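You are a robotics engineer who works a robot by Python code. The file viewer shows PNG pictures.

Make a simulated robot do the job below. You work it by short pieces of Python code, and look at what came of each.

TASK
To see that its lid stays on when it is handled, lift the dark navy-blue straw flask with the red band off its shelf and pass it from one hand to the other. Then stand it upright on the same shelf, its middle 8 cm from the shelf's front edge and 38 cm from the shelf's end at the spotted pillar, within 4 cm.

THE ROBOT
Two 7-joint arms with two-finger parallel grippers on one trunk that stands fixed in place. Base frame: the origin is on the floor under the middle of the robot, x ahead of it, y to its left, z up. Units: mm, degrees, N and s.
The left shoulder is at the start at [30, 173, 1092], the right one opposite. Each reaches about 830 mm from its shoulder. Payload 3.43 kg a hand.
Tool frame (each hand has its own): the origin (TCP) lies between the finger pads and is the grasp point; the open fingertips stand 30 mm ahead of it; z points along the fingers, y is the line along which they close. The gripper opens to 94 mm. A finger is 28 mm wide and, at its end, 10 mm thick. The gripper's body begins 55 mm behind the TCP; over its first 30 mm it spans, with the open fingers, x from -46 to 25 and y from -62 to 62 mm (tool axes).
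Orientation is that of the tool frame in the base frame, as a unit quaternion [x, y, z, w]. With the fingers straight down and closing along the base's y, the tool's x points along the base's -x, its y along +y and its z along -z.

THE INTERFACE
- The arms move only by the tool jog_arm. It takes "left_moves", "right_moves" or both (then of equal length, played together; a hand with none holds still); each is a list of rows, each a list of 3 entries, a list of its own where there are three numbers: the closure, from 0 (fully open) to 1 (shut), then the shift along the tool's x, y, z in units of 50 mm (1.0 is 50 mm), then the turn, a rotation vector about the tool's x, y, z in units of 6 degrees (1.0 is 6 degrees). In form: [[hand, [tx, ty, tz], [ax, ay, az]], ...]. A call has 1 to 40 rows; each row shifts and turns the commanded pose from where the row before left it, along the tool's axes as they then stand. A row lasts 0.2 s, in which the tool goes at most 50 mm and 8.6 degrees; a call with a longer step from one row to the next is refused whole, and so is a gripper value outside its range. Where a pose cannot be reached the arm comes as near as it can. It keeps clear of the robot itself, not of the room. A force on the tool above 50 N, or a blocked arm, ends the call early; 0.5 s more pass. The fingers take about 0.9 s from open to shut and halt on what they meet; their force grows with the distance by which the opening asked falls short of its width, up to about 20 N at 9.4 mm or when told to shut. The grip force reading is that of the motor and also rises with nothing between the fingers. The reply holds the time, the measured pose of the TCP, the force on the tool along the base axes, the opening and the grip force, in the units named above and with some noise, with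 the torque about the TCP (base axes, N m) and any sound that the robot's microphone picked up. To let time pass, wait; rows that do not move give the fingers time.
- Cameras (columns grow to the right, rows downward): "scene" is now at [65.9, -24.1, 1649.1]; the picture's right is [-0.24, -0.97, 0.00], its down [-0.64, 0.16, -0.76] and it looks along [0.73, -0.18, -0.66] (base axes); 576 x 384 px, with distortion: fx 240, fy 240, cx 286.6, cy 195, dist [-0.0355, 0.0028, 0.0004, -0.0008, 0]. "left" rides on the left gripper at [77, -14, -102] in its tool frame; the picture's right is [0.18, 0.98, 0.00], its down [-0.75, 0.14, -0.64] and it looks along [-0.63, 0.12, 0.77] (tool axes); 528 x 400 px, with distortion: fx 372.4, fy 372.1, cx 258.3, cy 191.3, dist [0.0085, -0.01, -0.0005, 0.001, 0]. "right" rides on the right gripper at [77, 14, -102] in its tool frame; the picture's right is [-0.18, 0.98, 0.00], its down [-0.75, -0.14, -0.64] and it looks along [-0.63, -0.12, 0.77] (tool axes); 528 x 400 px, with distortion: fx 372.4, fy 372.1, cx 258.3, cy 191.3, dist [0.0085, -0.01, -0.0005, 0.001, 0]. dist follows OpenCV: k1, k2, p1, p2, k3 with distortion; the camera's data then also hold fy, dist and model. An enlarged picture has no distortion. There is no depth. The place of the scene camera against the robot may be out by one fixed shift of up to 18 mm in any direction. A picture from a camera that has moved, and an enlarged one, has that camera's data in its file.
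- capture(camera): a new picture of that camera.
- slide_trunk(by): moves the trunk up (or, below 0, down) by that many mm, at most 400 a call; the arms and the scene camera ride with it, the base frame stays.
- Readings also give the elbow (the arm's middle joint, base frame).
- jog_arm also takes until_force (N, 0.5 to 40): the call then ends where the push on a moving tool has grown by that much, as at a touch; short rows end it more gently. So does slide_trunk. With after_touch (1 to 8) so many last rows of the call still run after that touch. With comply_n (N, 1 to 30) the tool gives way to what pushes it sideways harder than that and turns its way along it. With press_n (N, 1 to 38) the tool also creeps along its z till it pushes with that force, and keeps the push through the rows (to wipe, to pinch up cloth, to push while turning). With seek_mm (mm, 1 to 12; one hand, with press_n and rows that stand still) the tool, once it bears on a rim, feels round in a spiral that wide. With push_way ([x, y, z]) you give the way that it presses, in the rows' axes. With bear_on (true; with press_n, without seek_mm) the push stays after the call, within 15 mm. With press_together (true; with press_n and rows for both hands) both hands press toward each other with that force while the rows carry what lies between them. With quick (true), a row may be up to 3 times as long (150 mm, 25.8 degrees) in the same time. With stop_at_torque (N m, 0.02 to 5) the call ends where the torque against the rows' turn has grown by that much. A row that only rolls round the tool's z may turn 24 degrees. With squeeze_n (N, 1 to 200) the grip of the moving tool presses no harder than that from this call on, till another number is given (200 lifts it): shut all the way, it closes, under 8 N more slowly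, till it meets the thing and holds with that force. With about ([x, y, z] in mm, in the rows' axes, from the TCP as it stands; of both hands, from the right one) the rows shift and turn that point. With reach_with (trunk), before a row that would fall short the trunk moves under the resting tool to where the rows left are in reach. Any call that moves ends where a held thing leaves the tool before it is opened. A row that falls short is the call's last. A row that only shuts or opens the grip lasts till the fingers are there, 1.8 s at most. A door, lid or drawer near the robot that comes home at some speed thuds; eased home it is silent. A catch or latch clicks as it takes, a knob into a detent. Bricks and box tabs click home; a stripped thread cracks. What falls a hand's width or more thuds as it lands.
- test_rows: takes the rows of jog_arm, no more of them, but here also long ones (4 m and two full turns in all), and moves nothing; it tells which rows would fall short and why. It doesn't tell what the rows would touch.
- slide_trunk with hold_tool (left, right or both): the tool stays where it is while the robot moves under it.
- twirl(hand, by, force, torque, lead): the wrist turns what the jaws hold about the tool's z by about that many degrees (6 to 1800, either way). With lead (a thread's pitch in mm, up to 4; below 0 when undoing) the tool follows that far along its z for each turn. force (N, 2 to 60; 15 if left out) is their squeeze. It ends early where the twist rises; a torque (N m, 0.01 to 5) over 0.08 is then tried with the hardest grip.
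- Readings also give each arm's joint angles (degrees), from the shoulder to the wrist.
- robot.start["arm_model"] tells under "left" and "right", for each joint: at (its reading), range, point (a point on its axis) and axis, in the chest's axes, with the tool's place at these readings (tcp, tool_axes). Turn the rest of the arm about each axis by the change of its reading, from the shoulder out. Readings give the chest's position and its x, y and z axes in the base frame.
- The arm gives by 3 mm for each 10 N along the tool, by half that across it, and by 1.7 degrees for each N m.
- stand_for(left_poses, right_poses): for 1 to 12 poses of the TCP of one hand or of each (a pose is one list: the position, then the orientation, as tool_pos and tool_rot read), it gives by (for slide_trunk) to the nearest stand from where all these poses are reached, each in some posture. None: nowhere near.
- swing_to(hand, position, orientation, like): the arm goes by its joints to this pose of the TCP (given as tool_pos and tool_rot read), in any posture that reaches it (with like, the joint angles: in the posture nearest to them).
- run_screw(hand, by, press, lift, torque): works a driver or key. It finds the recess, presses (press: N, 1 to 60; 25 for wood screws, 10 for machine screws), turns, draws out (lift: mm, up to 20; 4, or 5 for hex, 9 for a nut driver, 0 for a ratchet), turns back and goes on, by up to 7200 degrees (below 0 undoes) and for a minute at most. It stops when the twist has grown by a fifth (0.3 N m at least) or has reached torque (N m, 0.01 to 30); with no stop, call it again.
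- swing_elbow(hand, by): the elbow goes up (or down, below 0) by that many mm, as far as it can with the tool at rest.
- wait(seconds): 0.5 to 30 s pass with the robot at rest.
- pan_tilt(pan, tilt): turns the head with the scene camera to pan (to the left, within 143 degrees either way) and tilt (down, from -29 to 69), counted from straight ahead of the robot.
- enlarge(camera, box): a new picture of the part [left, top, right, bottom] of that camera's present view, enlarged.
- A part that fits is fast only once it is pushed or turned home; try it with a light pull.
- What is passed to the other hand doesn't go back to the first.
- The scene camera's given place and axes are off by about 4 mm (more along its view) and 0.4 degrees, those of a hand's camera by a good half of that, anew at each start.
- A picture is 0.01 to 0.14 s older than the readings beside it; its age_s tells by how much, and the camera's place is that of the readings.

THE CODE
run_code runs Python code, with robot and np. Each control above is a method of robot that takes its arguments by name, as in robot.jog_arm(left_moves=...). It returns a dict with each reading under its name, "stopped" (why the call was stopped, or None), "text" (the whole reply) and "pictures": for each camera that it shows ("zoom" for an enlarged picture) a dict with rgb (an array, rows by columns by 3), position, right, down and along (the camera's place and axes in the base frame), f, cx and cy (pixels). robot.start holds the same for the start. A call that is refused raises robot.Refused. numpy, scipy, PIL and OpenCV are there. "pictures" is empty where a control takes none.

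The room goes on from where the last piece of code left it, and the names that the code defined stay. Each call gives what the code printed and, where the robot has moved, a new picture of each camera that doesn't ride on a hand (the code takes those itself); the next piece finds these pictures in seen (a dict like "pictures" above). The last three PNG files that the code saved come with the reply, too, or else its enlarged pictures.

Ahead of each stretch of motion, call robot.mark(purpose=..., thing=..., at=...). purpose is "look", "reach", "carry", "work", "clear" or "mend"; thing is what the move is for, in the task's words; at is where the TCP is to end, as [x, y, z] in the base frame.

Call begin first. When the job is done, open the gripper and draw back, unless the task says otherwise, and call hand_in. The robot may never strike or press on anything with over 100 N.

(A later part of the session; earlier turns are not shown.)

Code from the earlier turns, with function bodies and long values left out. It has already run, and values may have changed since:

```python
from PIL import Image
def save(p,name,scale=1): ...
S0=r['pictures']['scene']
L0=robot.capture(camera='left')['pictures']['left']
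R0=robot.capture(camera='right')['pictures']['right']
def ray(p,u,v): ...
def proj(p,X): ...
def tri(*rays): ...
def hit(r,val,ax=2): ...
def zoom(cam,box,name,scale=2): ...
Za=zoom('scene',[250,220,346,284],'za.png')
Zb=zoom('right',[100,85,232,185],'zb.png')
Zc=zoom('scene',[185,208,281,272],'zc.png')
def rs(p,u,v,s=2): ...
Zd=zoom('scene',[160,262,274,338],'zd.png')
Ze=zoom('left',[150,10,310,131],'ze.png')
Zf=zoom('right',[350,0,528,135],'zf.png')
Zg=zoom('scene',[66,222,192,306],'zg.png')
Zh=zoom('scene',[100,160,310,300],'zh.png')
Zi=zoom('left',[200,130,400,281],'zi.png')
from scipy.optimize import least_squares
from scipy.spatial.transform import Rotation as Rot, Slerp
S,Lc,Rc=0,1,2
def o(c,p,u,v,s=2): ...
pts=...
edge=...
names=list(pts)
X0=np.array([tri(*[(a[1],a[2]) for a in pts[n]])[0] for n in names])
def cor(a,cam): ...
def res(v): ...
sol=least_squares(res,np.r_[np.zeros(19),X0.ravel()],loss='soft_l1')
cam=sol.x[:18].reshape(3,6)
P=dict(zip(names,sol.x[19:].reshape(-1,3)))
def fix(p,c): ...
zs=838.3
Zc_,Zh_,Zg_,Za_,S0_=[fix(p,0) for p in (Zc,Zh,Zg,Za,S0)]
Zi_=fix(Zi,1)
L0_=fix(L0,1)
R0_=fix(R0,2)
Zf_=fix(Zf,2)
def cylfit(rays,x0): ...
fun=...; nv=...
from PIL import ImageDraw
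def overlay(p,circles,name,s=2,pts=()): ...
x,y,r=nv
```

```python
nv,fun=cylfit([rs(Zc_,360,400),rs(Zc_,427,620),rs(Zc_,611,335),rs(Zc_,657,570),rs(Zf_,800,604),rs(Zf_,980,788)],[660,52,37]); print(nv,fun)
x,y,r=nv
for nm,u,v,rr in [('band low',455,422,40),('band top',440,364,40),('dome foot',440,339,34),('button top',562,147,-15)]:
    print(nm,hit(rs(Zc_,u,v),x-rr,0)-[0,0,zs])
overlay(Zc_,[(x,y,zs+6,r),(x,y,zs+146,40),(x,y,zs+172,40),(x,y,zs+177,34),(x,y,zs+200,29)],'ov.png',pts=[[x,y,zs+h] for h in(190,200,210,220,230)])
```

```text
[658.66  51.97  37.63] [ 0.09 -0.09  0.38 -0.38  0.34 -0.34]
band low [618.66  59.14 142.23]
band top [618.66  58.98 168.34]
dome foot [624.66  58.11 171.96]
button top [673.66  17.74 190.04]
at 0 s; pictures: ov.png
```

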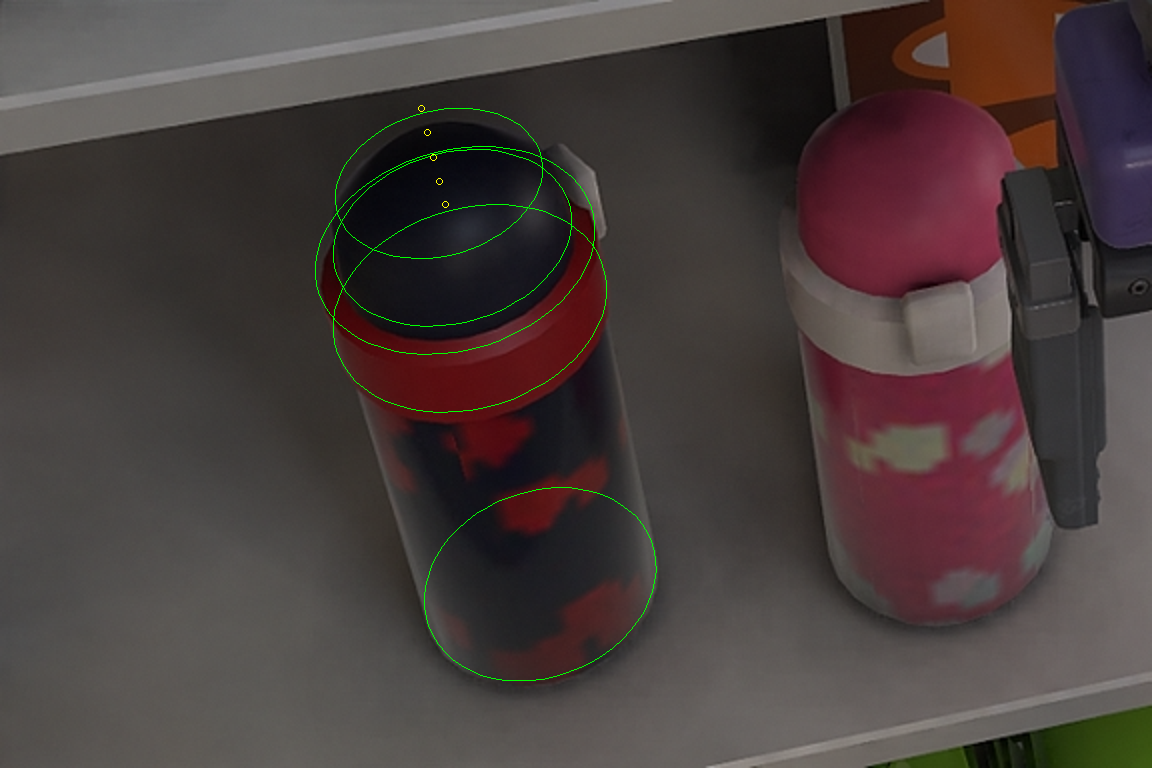

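```python
FL=np.array([658.7,52.0]); GOAL=np.array([659.0,69.0])
def ori(yaw,pitch,up):
    a,p=np.radians([yaw,pitch]); z=np.array([np.cos(a)*np.cos(p),np.sin(a)*np.cos(p),-np.sin(p)])
    x=np.array([np.cos(a)*np.sin(p),np.sin(a)*np.sin(p),np.cos(p)])*(1 if up else -1)
    return Rot.from_matrix(np.stack([x,np.cross(z,x),z],1))
def hd(yaw): return np.array([np.cos(np.radians(yaw)),np.sin(np.radians(yaw)),0])
def pose7(p,R): return [float(a) for a in list(p)+list(R.as_quat())]
def rows_from(poses,grip):
    out=[]
    for i,((p0,R0_1),(p1,R1)) in enumerate(zip(poses[:-1],poses[1:])):
        g=grip[i] if hasattr(grip,'__len__') else grip
        out.append([float(g),[float(a) for a in R0_1.inv().apply(p1-p0)/50],[float(a) for a in np.degrees((R0_1.inv()*R1).as_rotvec())/6]])
    return out
def line(a,b,n):
    sl=Slerp([0,1],Rot.concatenate([a[1],b[1]]))
    return [(a[0]+(b[0]-a[0])*t,sl(t)) for t in np.linspace(0,1,n+1)]
def cur(r,h): return (np.array(r[h+'_tool_pos'],float),Rot.from_quat(r[h+'_tool_rot']))
def steps(rows): return round(max(np.linalg.norm(r[1])*50 for r in rows),1),round(max(np.linalg.norm(r[2])*6 for r in rows),2)
AM=robot.start['arm_model']
def fk(h,q,chest=np.array([0.7,1.0,1092.9])):
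    m=AM[h]; R=Rot.identity(); t=np.zeros(3); P=[]
    for i in range(7):
        p=np.array(m['point'][i]); P.append(R.apply(p)+t+chest)
        Ri=Rot.from_rotvec(np.array(m['axis'][i])*np.radians(q[i]-m['at'][i]))
        t=R.apply(p-Ri.apply(p))+t; R=R*Ri
    return R.apply(m['tcp'])+t+chest,R*Rot.from_matrix(np.array(m['tool_axes']).T),np.array(P)
def ik(h,pose,q0,chest=np.array([0.7,1.0,1092.9])):
    rg=np.array(AM[h]['range'])
    def r(q):
        p,R,_=fk(h,q,chest); return np.r_[p-pose[0],np.degrees((R*pose[1].inv()).as_rotvec())*3,(q-q0)*.03]
    s=least_squares(r,np.clip(q0,rg[:,0]+.1,rg[:,1]-.1),bounds=(rg[:,0],rg[:,1])); return s.x,np.linalg.norm(s.fun[:6])
def follow(h,poses,q,every=4,**k):
    q=np.array(q,float)
    for i,p in enumerate(poses):
        q,e=ik(h,p,q,**k)
        if i%every==0 or i==len(poses)-1:
            Pj=fk(h,q,**k)[2]; print(i,q.round(0),round(e,1),'elbow',Pj[3].round(0),'wrist',Pj[5].round(0))
    return q
st=robot.start
YL=-35
Lg=(np.r_[FL,zs+116]-3*hd(YL),ori(YL,6,False)); Lpre=(Lg[0]-130*hd(YL)+[0,0,10],Lg[1])
H=np.array([440,10,zs+50.])
Lh=(H+[0,0,116]-3*hd(-65),ori(-65,6,False)); Rh=(H+[0,0,52]-3*hd(65),ori(65,12,True))
Rp=(np.r_[GOAL,zs+52]-3*hd(22),ori(22,12,True))
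print(robot.stand_for(left_poses=[pose7(*Lg),pose7(*Lpre),pose7(*Lh)],right_poses=[pose7(*Rh),pose7(Rh[0]-100*hd(65),Rh[1]),pose7(*Rp)])['text'])
pl=line(cur(st,'left'),Lpre,14)+line(Lpre,Lg,4)[1:]+line(Lg,Lh,8)[1:]
print(robot.test_rows(left_moves=rows_from(pl,0))['text'])
follow('left',pl,st['left_joint angles'])
Rpre=(Rh[0]-110*hd(65),Rh[1])
print(np.degrees((cur(st,'right')[1].inv()*Rh[1]).as_rotvec()))
pr=line(cur(st,'right'),Rpre,20)+line(Rpre,Rh,4)[1:]+line(Rh,Rp,8)[1:]
print(robot.test_rows(right_moves=rows_from(pr,0))['text'])
follow('right',pr,st['right_joint angles'])
```

```text
by: 0.0
every row is in reach
0 [ -1.   7.   3.  96. -21.  79.   8.] 0.0 elbow [ 106.  280. 1390.] wrist [ 403.  248. 1367.]
4 [  2.   4.   3. 114. -16.  40.  -2.] 0.0 elbow [  87.  284. 1393.] wrist [ 367.  245. 1292.]
8 [ 44.  14.  41. 127.   4.   0. -36.] 0.1 elbow [ 122.  332. 1362.] wrist [ 349.  247. 1185.]
12 [ 58.  47.  54. 127. -25. -26. -44.] 0.0 elbow [ 187.  431. 1215.] wrist [ 363.  248. 1055.]
16 [ 50.  71.  54. 108. -42. -26. -47.] 0.0 elbow [ 251.  412. 1100.] wrist [436. 208. 981.]
20 [ 47.  74.  57. 105. -46. -19. -45.] 0.0 elbow [ 268.  396. 1088.] wrist [452. 181. 988.]
24 [ 59.  74.  66. 122. -54.  -7. -44.] 0.0 elbow [ 220.  438. 1077.] wrist [ 384.  195. 1013.]
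26 [ 64.  76.  70. 129. -55.  -0. -45.] 0.0 elbow [ 198.  451. 1065.] wrist [ 353.  198. 1026.]
[-76.31  48.61  94.23]
every row is in reach
0 [-13.  25.   1.  86. -20.  76.  19.] 0.0 elbow [ 193. -233. 1367.] wrist [ 476. -146. 1325.]
4 [-5. 26.  0. 89. -3. 72. 27.] 0.0 elbow [ 201. -252. 1357.] wrist [ 484. -194. 1279.]
8 [ 3. 26.  0. 98. 15. 65. 30.] 0.0 elbow [ 203. -275. 1348.] wrist [ 470. -241. 1215.]
12 [ 13.  27.   2. 109.  36.  58.  26.] 0.0 elbow [ 205. -302. 1334.] wrist [ 432. -275. 1139.]
16 [ 24.  32.   5. 122.  60.  53.  15.] 0.0 elbow [ 214. -333. 1307.] wrist [ 375. -288. 1058.]
20 [ 33.  41.   8. 133.  87.  55.  -1.] 0.0 elbow [ 231. -367. 1258.] wrist [ 308. -274.  983.]
24 [ 21.  49.  16. 127. 106.  47.  -8.] 0.0 elbow [ 283. -317. 1237.] wrist [ 354. -174.  983.]
28 [ 10.  60.  15. 113. 142.  50. -22.] 0.0 elbow [ 324. -257. 1201.] wrist [ 402. -100.  958.]
32 [ 26.  95.  56.  87. 164.  45. -77.] 9.1 elbow [ 331. -262. 1008.] wrist [469. -11. 921.]
at 0 s; pictures: scene
```

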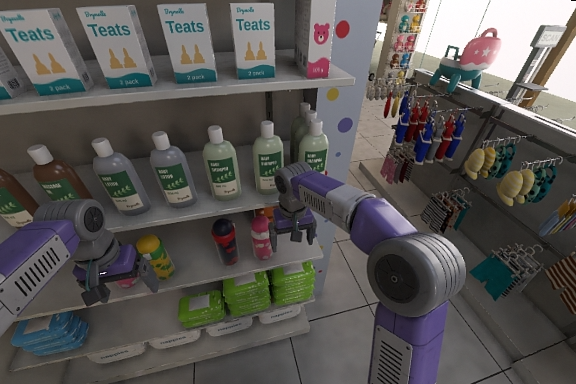

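```python
def ease(t): return t*t*(3-2*t)*.6+t*.4
def bez(ctrl,t):
    c=[np.array(a,float) for a in ctrl]
    while len(c)>1: c=[a*(1-t)+b*t for a,b in zip(c[:-1],c[1:])]
    return c[0]
def curve(a,b,mids,n,r0=0,r1=1):
    sl=Slerp([0,1],Rot.concatenate([a[1],b[1]]))
    return [(bez([a[0]]+list(mids)+[b[0]],ease(t)),sl(ease(float(np.clip((t-r0)/(r1-r0),0,1))))) for t in np.linspace(0,1,n+1)]
Lpre=(Lg[0]-105*hd(YL)+[0,0,4],Lg[1])
pl=curve(cur(st,'left'),Lpre,[Lpre[0]-80*hd(YL)+[0,0,15]],16,0,.95)
rows=rows_from(pl,0); print(steps(rows),robot.test_rows(left_moves=rows)['text'])
TH='dark navy-blue straw flask with the red band'
robot.mark(purpose='reach',thing=TH,at=[float(a) for a in Lg[0]])
r=robot.jog_arm(left_moves=rows); print(r['text']); print(Lpre[0],Lpre[1].as_quat())
L1=robot.capture(camera='left')['pictures']['left']
x,y=FL
overlay(L1,[(x,y,zs+4,37.5),(x,y,zs+70,37.5),(x,y,zs+142,40),(x,y,zs+168,40)],'l1.png')
```

```text
(np.float64(27.3), np.float64(7.67)) every row is in reach
time: 3.6
left_tool_pos: [569.1, 113.0, 957.4]
left_tool_rot: [0.222, 0.708, -0.2, 0.639]
left_wrist_force: [-0.4, -0.5, 0.5]
left_moment: [0.0, 0.0, -0.03]
left_finger_gap: 94.0
left_gripper_force: 0.1
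left_joint angles: [46.2, 58.1, 39.9, 115.0, -52.0, -38.4, -27.6]
left_elbow: [246.4, 403.9, 1164.8]
right_tool_pos: [476.4, -146.3, 1120.3]
right_tool_rot: [0.0, 1.0, 0.0, 0.0]
right_wrist_force: [-0.5, -0.3, 0.3]
right_moment: [0.01, 0.03, 0.0]
right_finger_gap: 93.7
right_gripper_force: 0.1
right_joint angles: [-12.7, 24.7, 0.7, 85.4, -20.4, 75.6, 19.5]
right_elbow: [193.0, -231.7, 1370.3]
left joints allow a turn about the tool's z of: [250.0, -350.0]
trunk travel left (down, up): [-209.0, 201.0]
chest position: [1.3, -0.5, 1093.1]
chest axes: [[1.0, 0.0, 0.0], [0.0, 1.0, 0.0002], [0.0, -0.0002, 1.0]]
head pan, tilt: [-14.2, 41.0]
[570.23 113.95 958.3 ] [ 0.22  0.71 -0.2   0.64]
at 4 s; pictures: scene, l1.png
```

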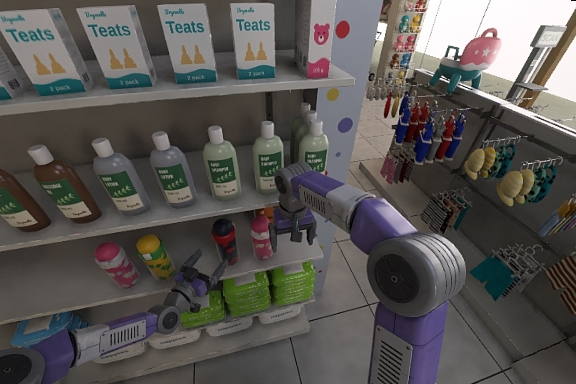

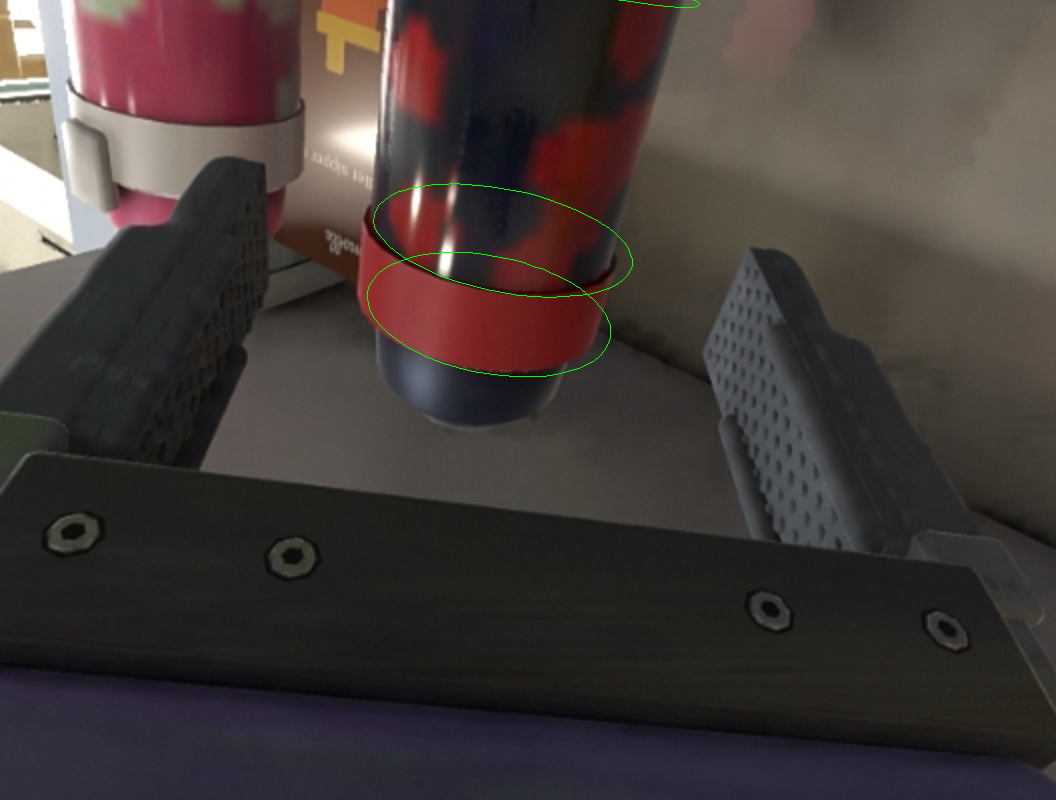

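```python
Rst=Rot.from_quat([0,1,0,0])
def fixh(p,c,Rtool):
    q=dict(p); M=Rtool*Rst.inv(); R=Rot.from_rotvec(np.radians(M.apply(cam[c][3:]))); q['position']=p['position']+M.apply(cam[c][:3])
    for k in('right','down','along'): q[k]=R.apply(p[k])
    return q
last=r
L1_=fixh(L1,1,cur(r,'left')[1])
nv,fun=cylfit([rs(Zc_,360,400),rs(Zc_,427,620),rs(Zc_,611,335),rs(Zc_,657,570),rs(Zf_,800,604),rs(Zf_,980,788),rs(L1_,385,5),rs(L1_,372,200),rs(L1_,677,10),rs(L1_,614,252)],[660,52,37]); print(nv,fun)
print('in tool frame',cur(r,'left')[1].inv().apply(np.r_[nv[:2],zs+116]-cur(r,'left')[0]))
Zj=zoom('scene',[160,205,304,301],'zj.png')
pL,RL=cur(r,'left')
overlay(fix(Zj,0),[(nv[0],nv[1],zs+116,37.5)],'zj.png',pts=[pL+RL.apply([0,s*47,30]) for s in(-1,1)])
```

```text
[657.64  51.72  37.19] [ 0.58  0.39  0.63 -0.12  0.27 -0.41  0.05 -0.59 -0.95  0.15]
in tool frame [ -7.94   0.19 107.43]
zj.png (384, 576, 3) 944.2
at 4 s; pictures: zj.png
```

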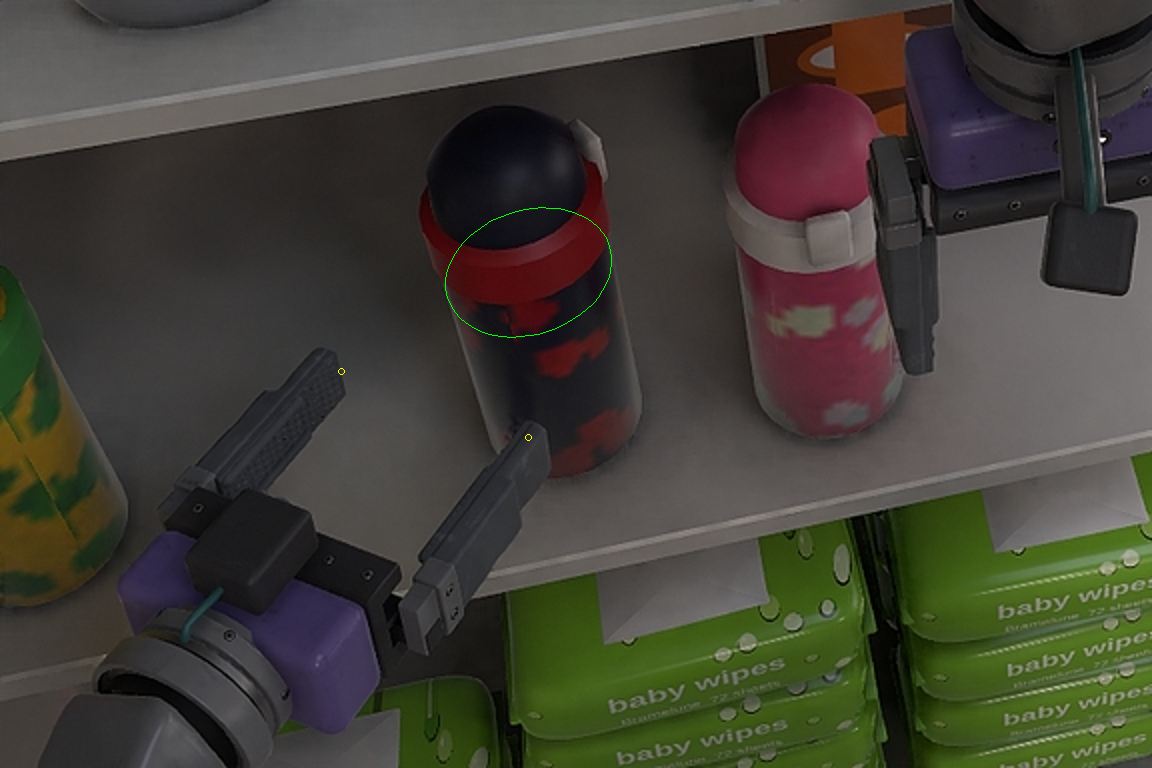

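```python
FL=np.array([658.0,51.9])
Lg=(np.r_[FL,zs+116]-2*hd(YL),ori(YL,6,False))
a=cur(last,'left'); pl=curve(a,Lg,[],7)
rows=rows_from(pl,0)+[[1.0,[0,0,0],[0,0,0]]]
r=robot.jog_arm(left_moves=rows); last=r; print(r['text']); print(Lg[0])
Zk=zoom('scene',[160,205,304,301],'zk.png')
save(robot.capture(camera='left')['pictures']['left'],'l2.png',1.5)
```

```text
time: 6.5
left_tool_pos: [656.2, 55.1, 955.3]
left_tool_rot: [0.226, 0.708, -0.203, 0.638]
left_wrist_force: [1.0, 0.0, 0.0]
left_moment: [0.01, -0.02, 0.03]
left_finger_gap: 79.4
left_gripper_force: 20.2
left_joint angles: [32.6, 67.6, 39.9, 94.2, -49.3, -30.6, -25.3]
left_elbow: [300.8, 344.3, 1134.2]
right_tool_pos: [476.3, -146.1, 1120.3]
right_tool_rot: [0.0, 1.0, 0.0, 0.0]
right_wrist_force: [-1.0, -0.2, -0.1]
right_moment: [0.0, -0.02, 0.01]
right_finger_gap: 93.7
right_gripper_force: 0.0
right_joint angles: [-12.7, 24.7, 0.7, 85.4, -20.4, 75.7, 19.5]
right_elbow: [193.0, -231.7, 1370.3]
left joints allow a turn about the tool's z of: [250.0, -350.0]
trunk travel left (down, up): [-209.0, 201.0]
chest position: [1.3, -0.3, 1093.0]
chest axes: [[1.0, 0.0, 0.0], [0.0, 1.0, 0.0], [0.0, 0.0, 1.0]]
head pan, tilt: [-14.2, 41.0]
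[656.36  53.05 954.3 ]
zk.png (384, 576, 3) 944.2
at 7 s; pictures: scene, zk.png, l2.png
```

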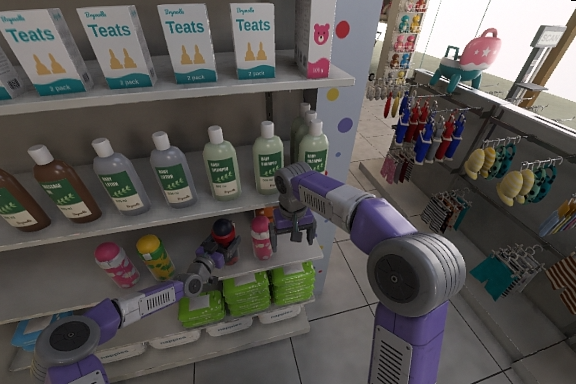

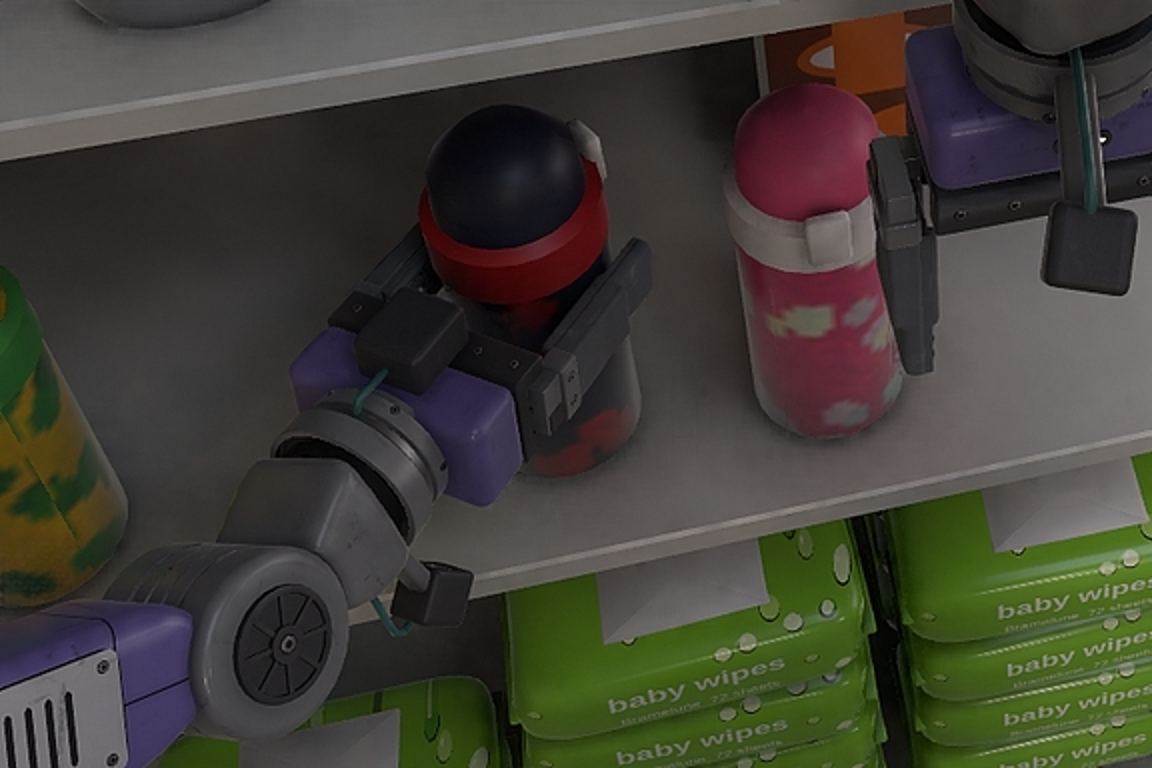

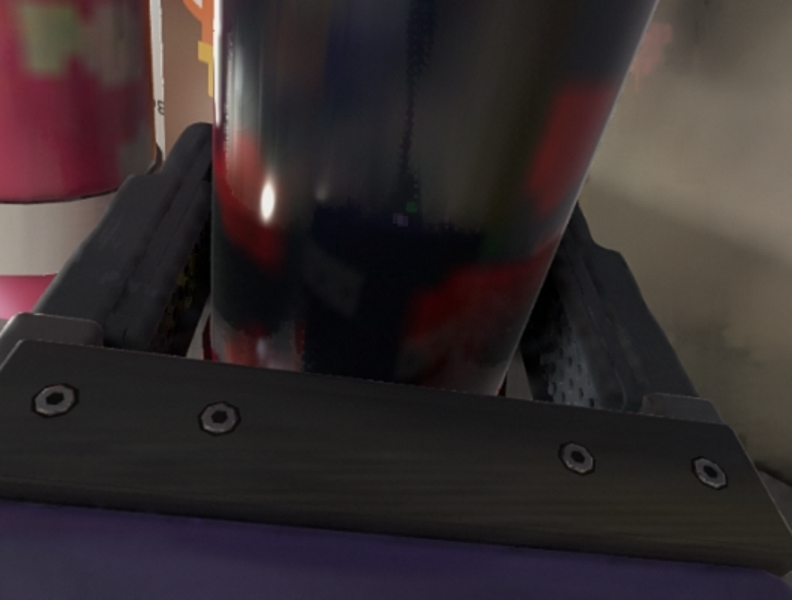

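```python
pL,RL=cur(last,'left'); base_in_L=RL.inv().apply(np.r_[FL,zs]-pL); up_in_L=RL.inv().apply([0,0,1]); print(base_in_L,up_in_L)
H=np.array([450,10,zs+55.])
YH=68
Lh=(H+[0,0,117]-3*hd(-YH),ori(-YH,6,False)); Rh=(H+[0,0,54]-3*hd(YH),ori(YH,11,True))
Rpre=(Rh[0]-100*hd(YH),Rh[1])
a=(pL,RL); up=(pL+[0,0,22],RL)
N=22
pl=[a,(pL+[0,0,7],RL)]+curve((pL+[0,0,18],RL),Lh,[pL+[-10,5,55],pL+[-110,40,55]],N-2,.15,1)
pr=curve(cur(last,'right'),Rpre,[Rpre[0]-60*hd(YH)+[15,0,30]],N)
def hull(p):
    pts=[[x,y,z] for x in(-14,0,14) for y in(-60,-47,47,60) for z in(30,10,-10,-30,-55)]+[[x,y,z] for x in(-25,25) for y in(-62,-30,0,30,62) for z in(-55,-85,-105)]+[[-46,y,z] for y in(-20,20) for z in(-55,-85)]+[[x,y,z] for x in(65,100) for y in(-32,32) for z in(-92,-130)]
    return p[0]+p[1].apply(pts)
from scipy.spatial.distance import cdist
mn=[]
for A,B in zip(pl,pr):
    hb=hull(B); fb=A[0]+A[1].apply(base_in_L)
    mn.append([cdist(hull(A),hb).min(),np.linalg.norm(hb[:,:2]-fb[:2],axis=1).min()-47,579-hb[:,0].max()])
print(np.min(mn,0),'at handover',cdist(hull(Lh),hull(Rh)).min())
rl=rows_from(pl,1); rr=rows_from(pr,0); t=robot.test_rows(left_moves=rl,right_moves=rr)['text']; print(steps(rl),steps(rr),t)
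if np.min(mn)>20 and 'every row' in t and max(steps(rr)[1],steps(rl)[1])<8.6:
    robot.mark(purpose='carry',thing=TH,at=[float(a) for a in Lh[0]])
    r=robot.jog_arm(left_moves=rl,right_moves=rr); last=r; print(r['text'])
    R1=robot.capture(camera='right')['pictures']['right']; R1_=fixh(R1,2,cur(r,'right')[1])
    pL,RL=cur(r,'left'); fb=pL+RL.apply(base_in_L); print(fb,RL.apply(up_in_L))
    cs=[(fb[0],fb[1],fb[2]+h,rad) for h,rad in[(3,37.5),(54,37.5),(142,40),(168,40)]]
    overlay(R1_,cs,'r1.png')
    u,v=proj(S0,fb+[0,0,100])[0]; u=int(u);v=int(v)
    Zl=zoom('scene',[u-72,v-48,u+72,v+48],'zl.png'); overlay(fix(Zl,0),cs,'zl.png')
```

```text
[116.02  -1.68  15.47] [-0.99  0.   -0.1 ]
[44.93 36.35 56.7 ] at handover 14.083114016120438
(np.float64(17.1), np.float64(2.49)) (np.float64(13.4), np.float64(7.6)) every row is in reach
time: 11.4
left_tool_pos: [450.6, 10.6, 1010.2]
left_tool_rot: [0.415, 0.617, -0.374, 0.554]
left_wrist_force: [0.0, 0.6, -1.8]
left_moment: [-0.01, -0.01, -0.02]
left_finger_gap: 79.4
left_gripper_force: 19.5
left_joint angles: [52.0, 56.9, 54.3, 125.0, -99.6, -22.3, 9.8]
left_elbow: [223.8, 420.8, 1169.2]
right_tool_pos: [412.7, -85.9, 946.5]
right_tool_rot: [0.64, 0.43, 0.527, -0.357]
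right_wrist_force: [0.4, 0.0, -0.4]
right_moment: [-0.01, -0.02, -0.03]
right_finger_gap: 93.7
right_gripper_force: 0.1
right_joint angles: [33.1, 42.1, 11.6, 127.2, 82.0, 53.6, 5.7]
right_elbow: [235.3, -365.3, 1253.7]
left joints allow a turn about the tool's z of: [230.0, -160.0]
right joints allow a turn about the tool's z of: [160.0, -180.0]
trunk travel left (down, up): [-209.0, 201.0]
chest position: [1.5, -0.3, 1093.4]
chest axes: [[1.0, 0.0, -0.0002], [0.0, 1.0, 0.0], [0.0002, 0.0, 1.0]]
head pan, tilt: [-14.2, 41.0]
[450.02   7.05 893.2 ] [ 0. -0.  1.]
zl.png (384, 576, 3) 937.4
at 11 s; pictures: scene, r1.png, zl.png
```

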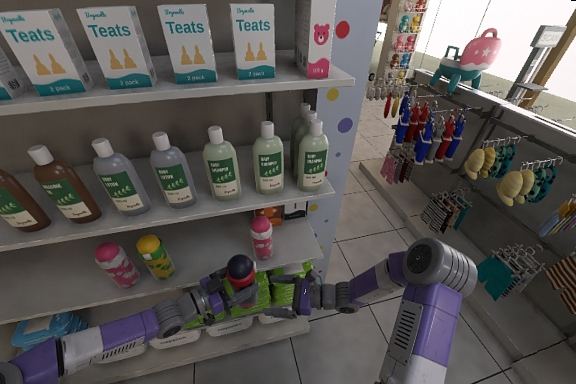

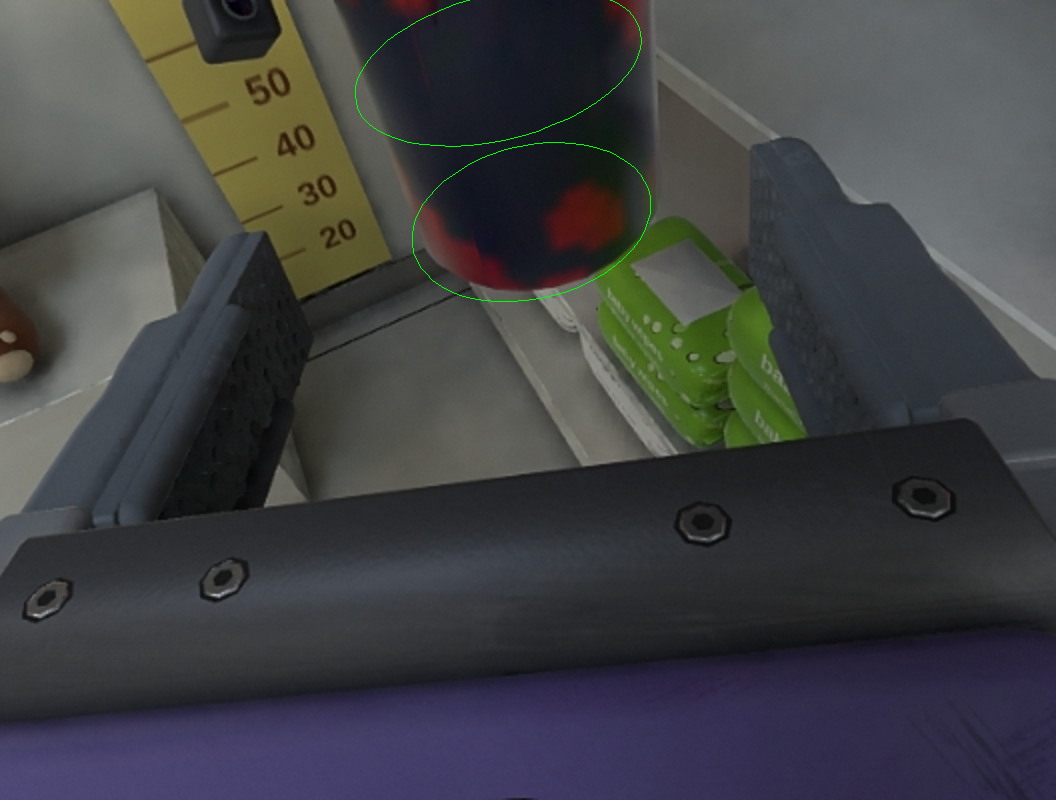

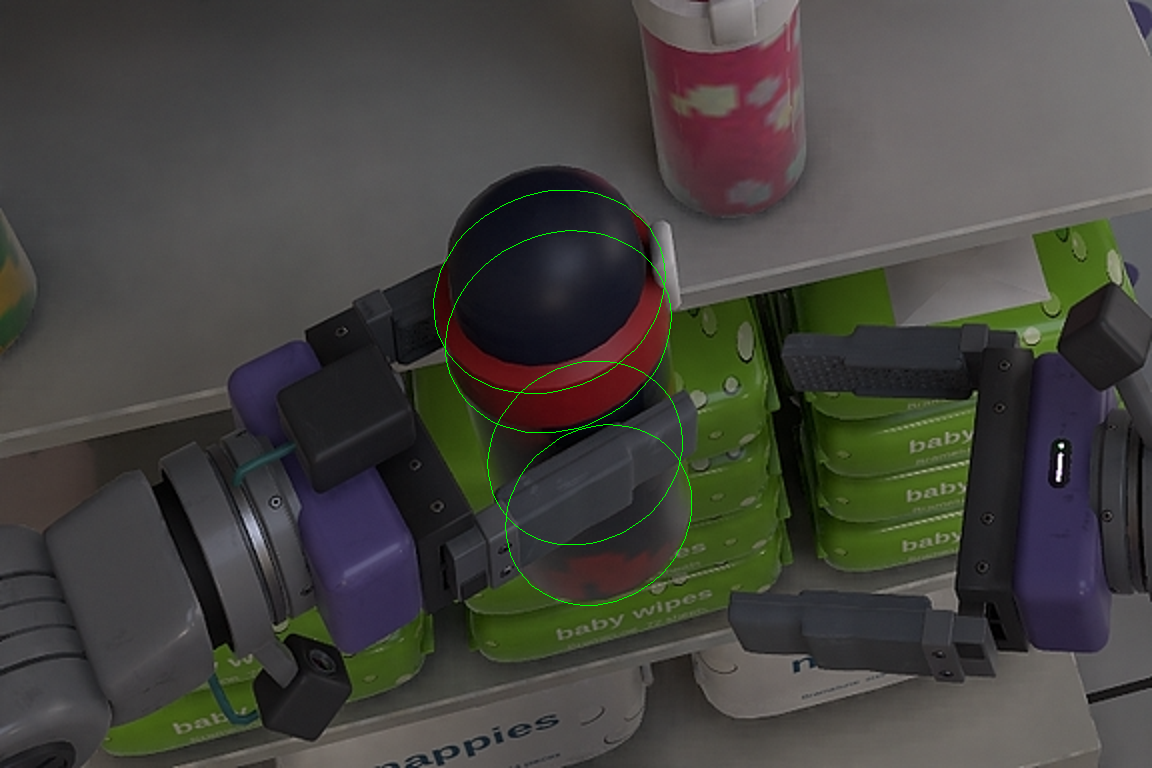

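```python
Zl_=fix(Zl,0)
nv,fun=cylfit([rs(R1_,336,3),rs(R1_,421,232),rs(R1_,657,5),rs(R1_,658,180),rs(Zl_,468,410),rs(Zl_,484,478),rs(Zl_,672,370),rs(Zl_,692,495)],[450,8,37]); print(nv,fun)
pR,RR=cur(last,'right'); print('in right tool',RR.inv().apply(np.r_[nv[:2],fb[2]+54]-pR),RR.inv().apply(fb+[0,0,54]-pR))
c=(nv[:2]*.6+fb[:2]*.4)
Rh=(np.r_[c,fb[2]+53]-3*hd(YH),ori(YH,11,True))
print(Rh[0],cdist(hull(cur(last,'left')),hull(Rh)).min())
if np.linalg.norm(nv[:2]-fb[:2])<6:
    rr=rows_from(curve((pR,RR),Rh,[],7),0)
    robot.mark(purpose='reach',thing=TH,at=[float(a) for a in Rh[0]])
    r=robot.jog_arm(right_moves=rr+[[1.0,[0,0,0],[0,0,0]]]); last=r; print(r['text'])
    Zm=zoom('scene',[u-72,v-48,u+72,v+48],'zm.png')
    save(robot.capture(camera='right')['pictures']['right'],'r2.png',1.5)
    save(robot.capture(camera='left')['pictures']['left'],'l3.png',1.5)
```

```text
[454.3    7.95  37.89] [-0.31 -0.59  0.41 -1.26 -0.31  1.04  0.25  0.78]
in right tool [ 20.13   3.36 100.61] [19.65 -0.28 98.22]
[451.46   4.81 946.2 ] 14.754923605052634
time: 14.5
left_tool_pos: [450.7, 10.6, 1010.2]
left_tool_rot: [0.416, 0.618, -0.373, 0.553]
left_wrist_force: [1.1, 0.5, -2.1]
left_moment: [-0.02, 0.02, 0.0]
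left_finger_gap: 79.4
left_gripper_force: 20.0
left_joint angles: [52.0, 56.9, 54.4, 124.9, -99.5, -22.3, 9.7]
left_elbow: [223.8, 420.8, 1169.2]
right_tool_pos: [451.8, 5.4, 945.3]
right_tool_rot: [0.637, 0.434, 0.529, -0.355]
right_wrist_force: [-0.8, 0.9, 0.5]
right_moment: [-0.01, -0.02, -0.02]
right_finger_gap: 77.5
right_gripper_force: 20.4
right_joint angles: [23.3, 50.0, 18.0, 122.3, 97.4, 45.6, -0.7]
right_elbow: [280.0, -323.4, 1230.9]
right joints allow a turn about the tool's z of: [170.0, -170.0]
trunk travel left (down, up): [-209.0, 201.0]
chest position: [1.4, -0.3, 1093.4]
chest axes: [[1.0, 0.0, -0.0001], [0.0, 1.0, 0.0], [0.0001, 0.0, 1.0]]
head pan, tilt: [-14.2, 41.0]
zm.png (384, 576, 3) 937.4
at 15 s; pictures: scene, zm.png, r2.png, l3.png
```

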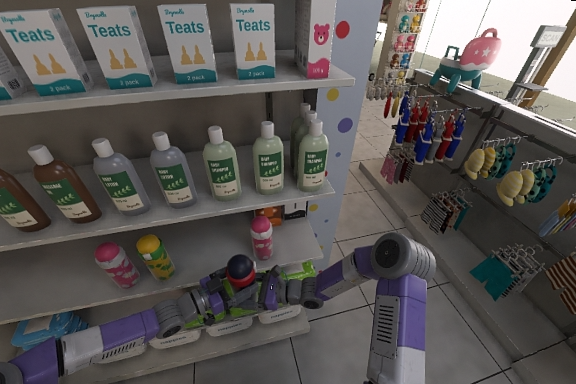

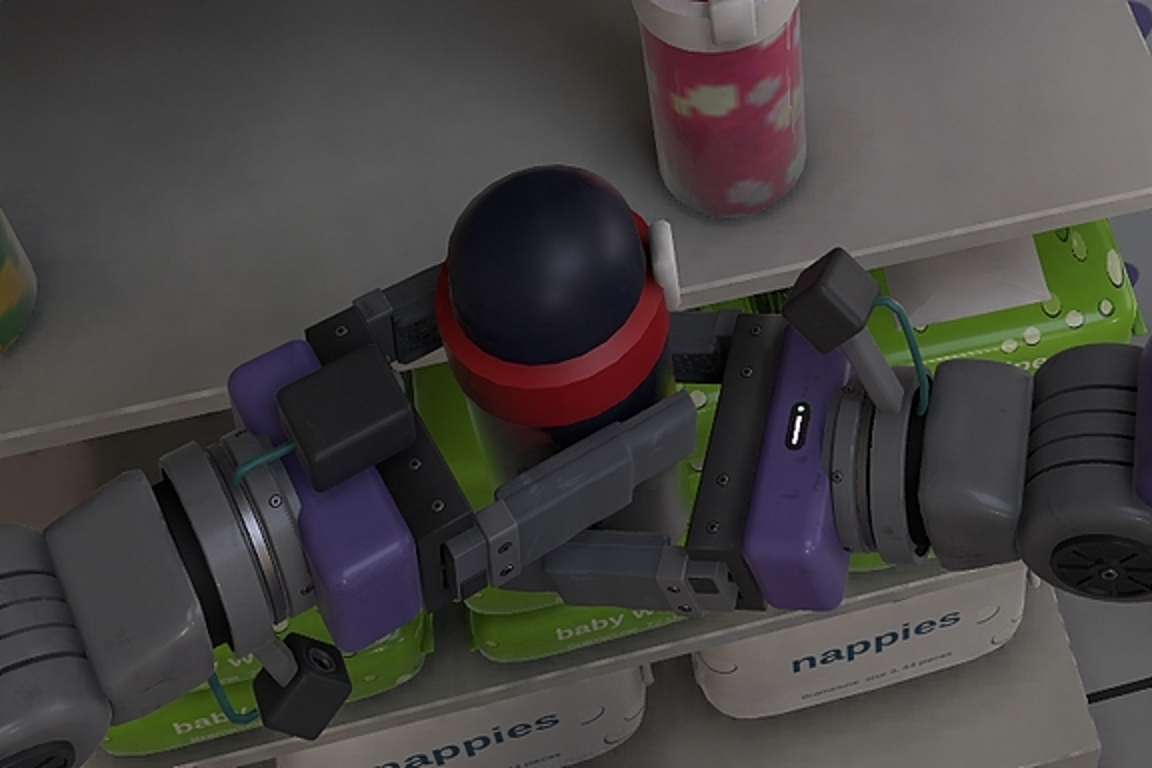

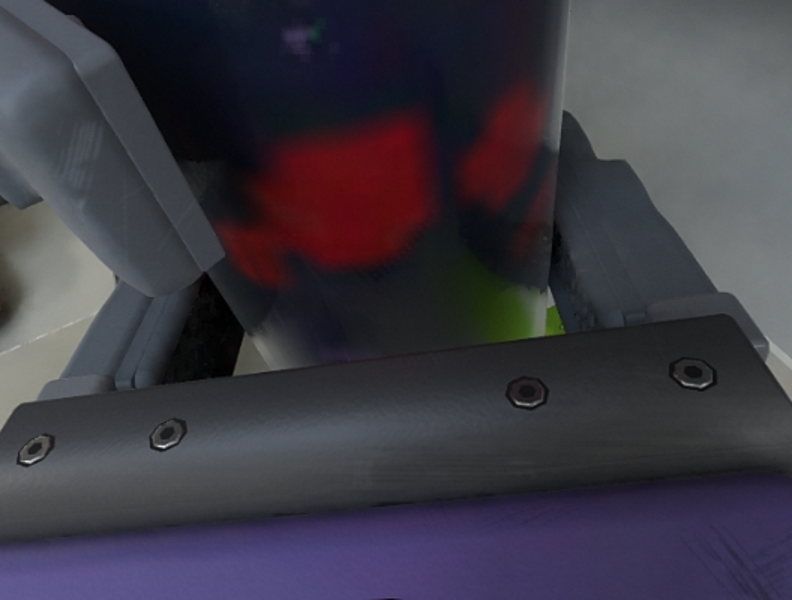

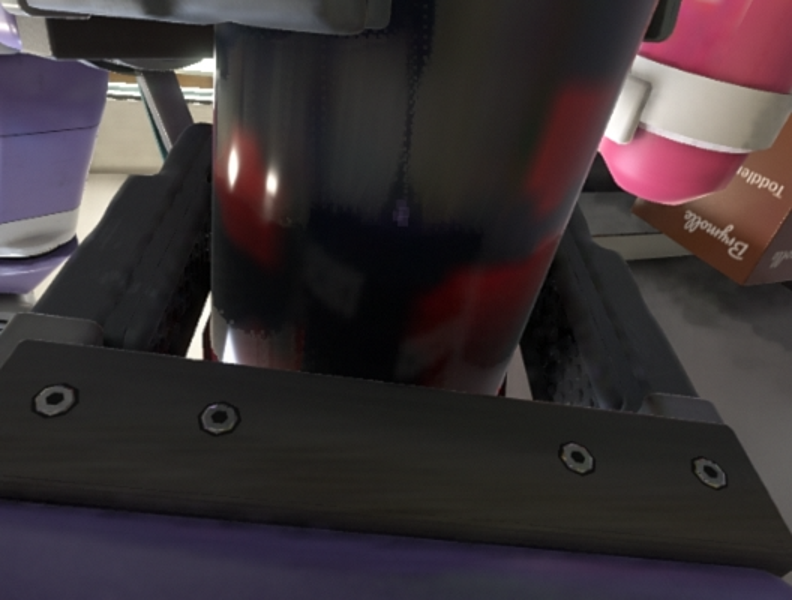

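```python
pR,RR=cur(last,'right'); pL,RL=cur(last,'left')
base_in_R=RR.inv().apply(np.r_[c,fb[2]]-pR); up_in_R=RR.inv().apply(RL.apply(up_in_L)); print(base_in_R,up_in_R)
Lout=(pL-150*hd(-YH)+[0,0,12],RL)
rl=[[0.0,[0,0,0],[0,0,0]]]+rows_from(curve((pL,RL),Lout,[],7),0)
t=robot.test_rows(left_moves=rl)['text']; print(t)
if 'every row' in t:
    robot.mark(purpose='clear',thing=TH,at=[float(a) for a in Lout[0]])
    r=robot.jog_arm(left_moves=rl); last=r; print(r['text'])
    pR,RR=cur(last,'right'); fb2=pR+RR.apply(base_in_R)
    cs=[(fb2[0],fb2[1],fb2[2]+h,rad) for h,rad in[(3,37.5),(142,40),(168,40)]]
    Zn=zoom('scene',[u-72,v-48,u+72,v+48],'zn.png')
    save(robot.capture(camera='right')['pictures']['right'],'r3.png',1.5)
    L4=robot.capture(camera='left')['pictures']['left']; overlay(fixh(L4,1,cur(r,'left')[1]),cs,'l4.png')
    for YP in (25,30):
        Rg=Rot.from_rotvec([0,0,np.radians(YP-YH)])*RR
        Rp=(np.r_[GOAL,zs+8]-Rg.apply(base_in_R),Rg)
        pr=curve((pR,RR),Rp,[Rp[0]-110*hd(YP)+[0,0,45],Rp[0]+[0,0,40]],14,0,.8)
        print(YP,robot.test_rows(right_moves=rows_from(pr,1))['text'],'pink clearance',min(np.linalg.norm(hull(p)[:,:2]-[651.5,-79.6],axis=1).min()-41 for p in pr),'over shelf',hull(Rp)[:,2].min()-8-zs)
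        follow('right',pr,last['right_joint angles'],every=7)
```

```text
[-50.73  -0.44  12.09] [ 0.98  0.01 -0.19]
every row is in reach
time: 16.9
left_tool_pos: [392.2, 148.8, 1022.9]
left_tool_rot: [0.415, 0.617, -0.374, 0.554]
left_wrist_force: [-0.1, -0.3, -0.3]
left_moment: [0.02, 0.03, 0.01]
left_finger_gap: 93.9
left_gripper_force: 0.0
left_joint angles: [70.0, 36.6, 46.4, 128.8, -121.6, -48.4, 28.3]
left_elbow: [126.7, 437.3, 1257.1]
right_tool_pos: [451.8, 5.4, 945.0]
right_tool_rot: [0.637, 0.434, 0.528, -0.356]
right_wrist_force: [0.5, 0.2, -0.1]
right_moment: [0.03, 0.02, 0.0]
right_finger_gap: 77.5
right_gripper_force: 20.4
right_joint angles: [23.2, 49.8, 18.0, 122.4, 97.4, 45.5, -0.6]
right_elbow: [280.0, -323.4, 1230.9]
left joints allow a turn about the tool's z of: [230.0, -150.0]
trunk travel left (down, up): [-209.0, 201.0]
chest position: [-0.9, 0.5, 1092.0]
chest axes: [[1.0, 0.0, 0.0], [0.0, 1.0, 0.0], [0.0, 0.0, 1.0]]
head pan, tilt: [-14.2, 41.0]
zn.png (384, 576, 3) 937.4
25 every row is in reach pink clearance 24.56409912592521 over shelf 17.21139174196378
0 [ 23.  50.  18. 122.  97.  46.  -0.] 0.0 elbow [ 282. -325. 1229.] wrist [ 377. -182.  984.]
7 [  8.  61.  17. 105. 146.  46. -21.] 0.0 elbow [ 327. -245. 1203.] wrist [439. -86. 975.]
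14 [ 15.  81.  37.  88. 164.  45. -52.] 3.9 elbow [ 348. -241. 1092.] wrist [476. -21. 933.]
30 every row is in reach pink clearance 17.90192692489473 over shelf 17.21139174196378
0 [ 23.  50.  18. 122.  97.  46.  -0.] 0.0 elbow [ 282. -325. 1229.] wrist [ 377. -182.  984.]
7 [ 10.  61.  17. 103. 139.  43. -17.] 0.0 elbow [ 326. -254. 1199.] wrist [449. -98. 975.]
14 [  1.  73.  14.  87. 159.  45. -25.] 0.0 elbow [ 349. -190. 1155.] wrist [483. -34. 937.]
at 17 s; pictures: scene, zn.png, r3.png, l4.png
```

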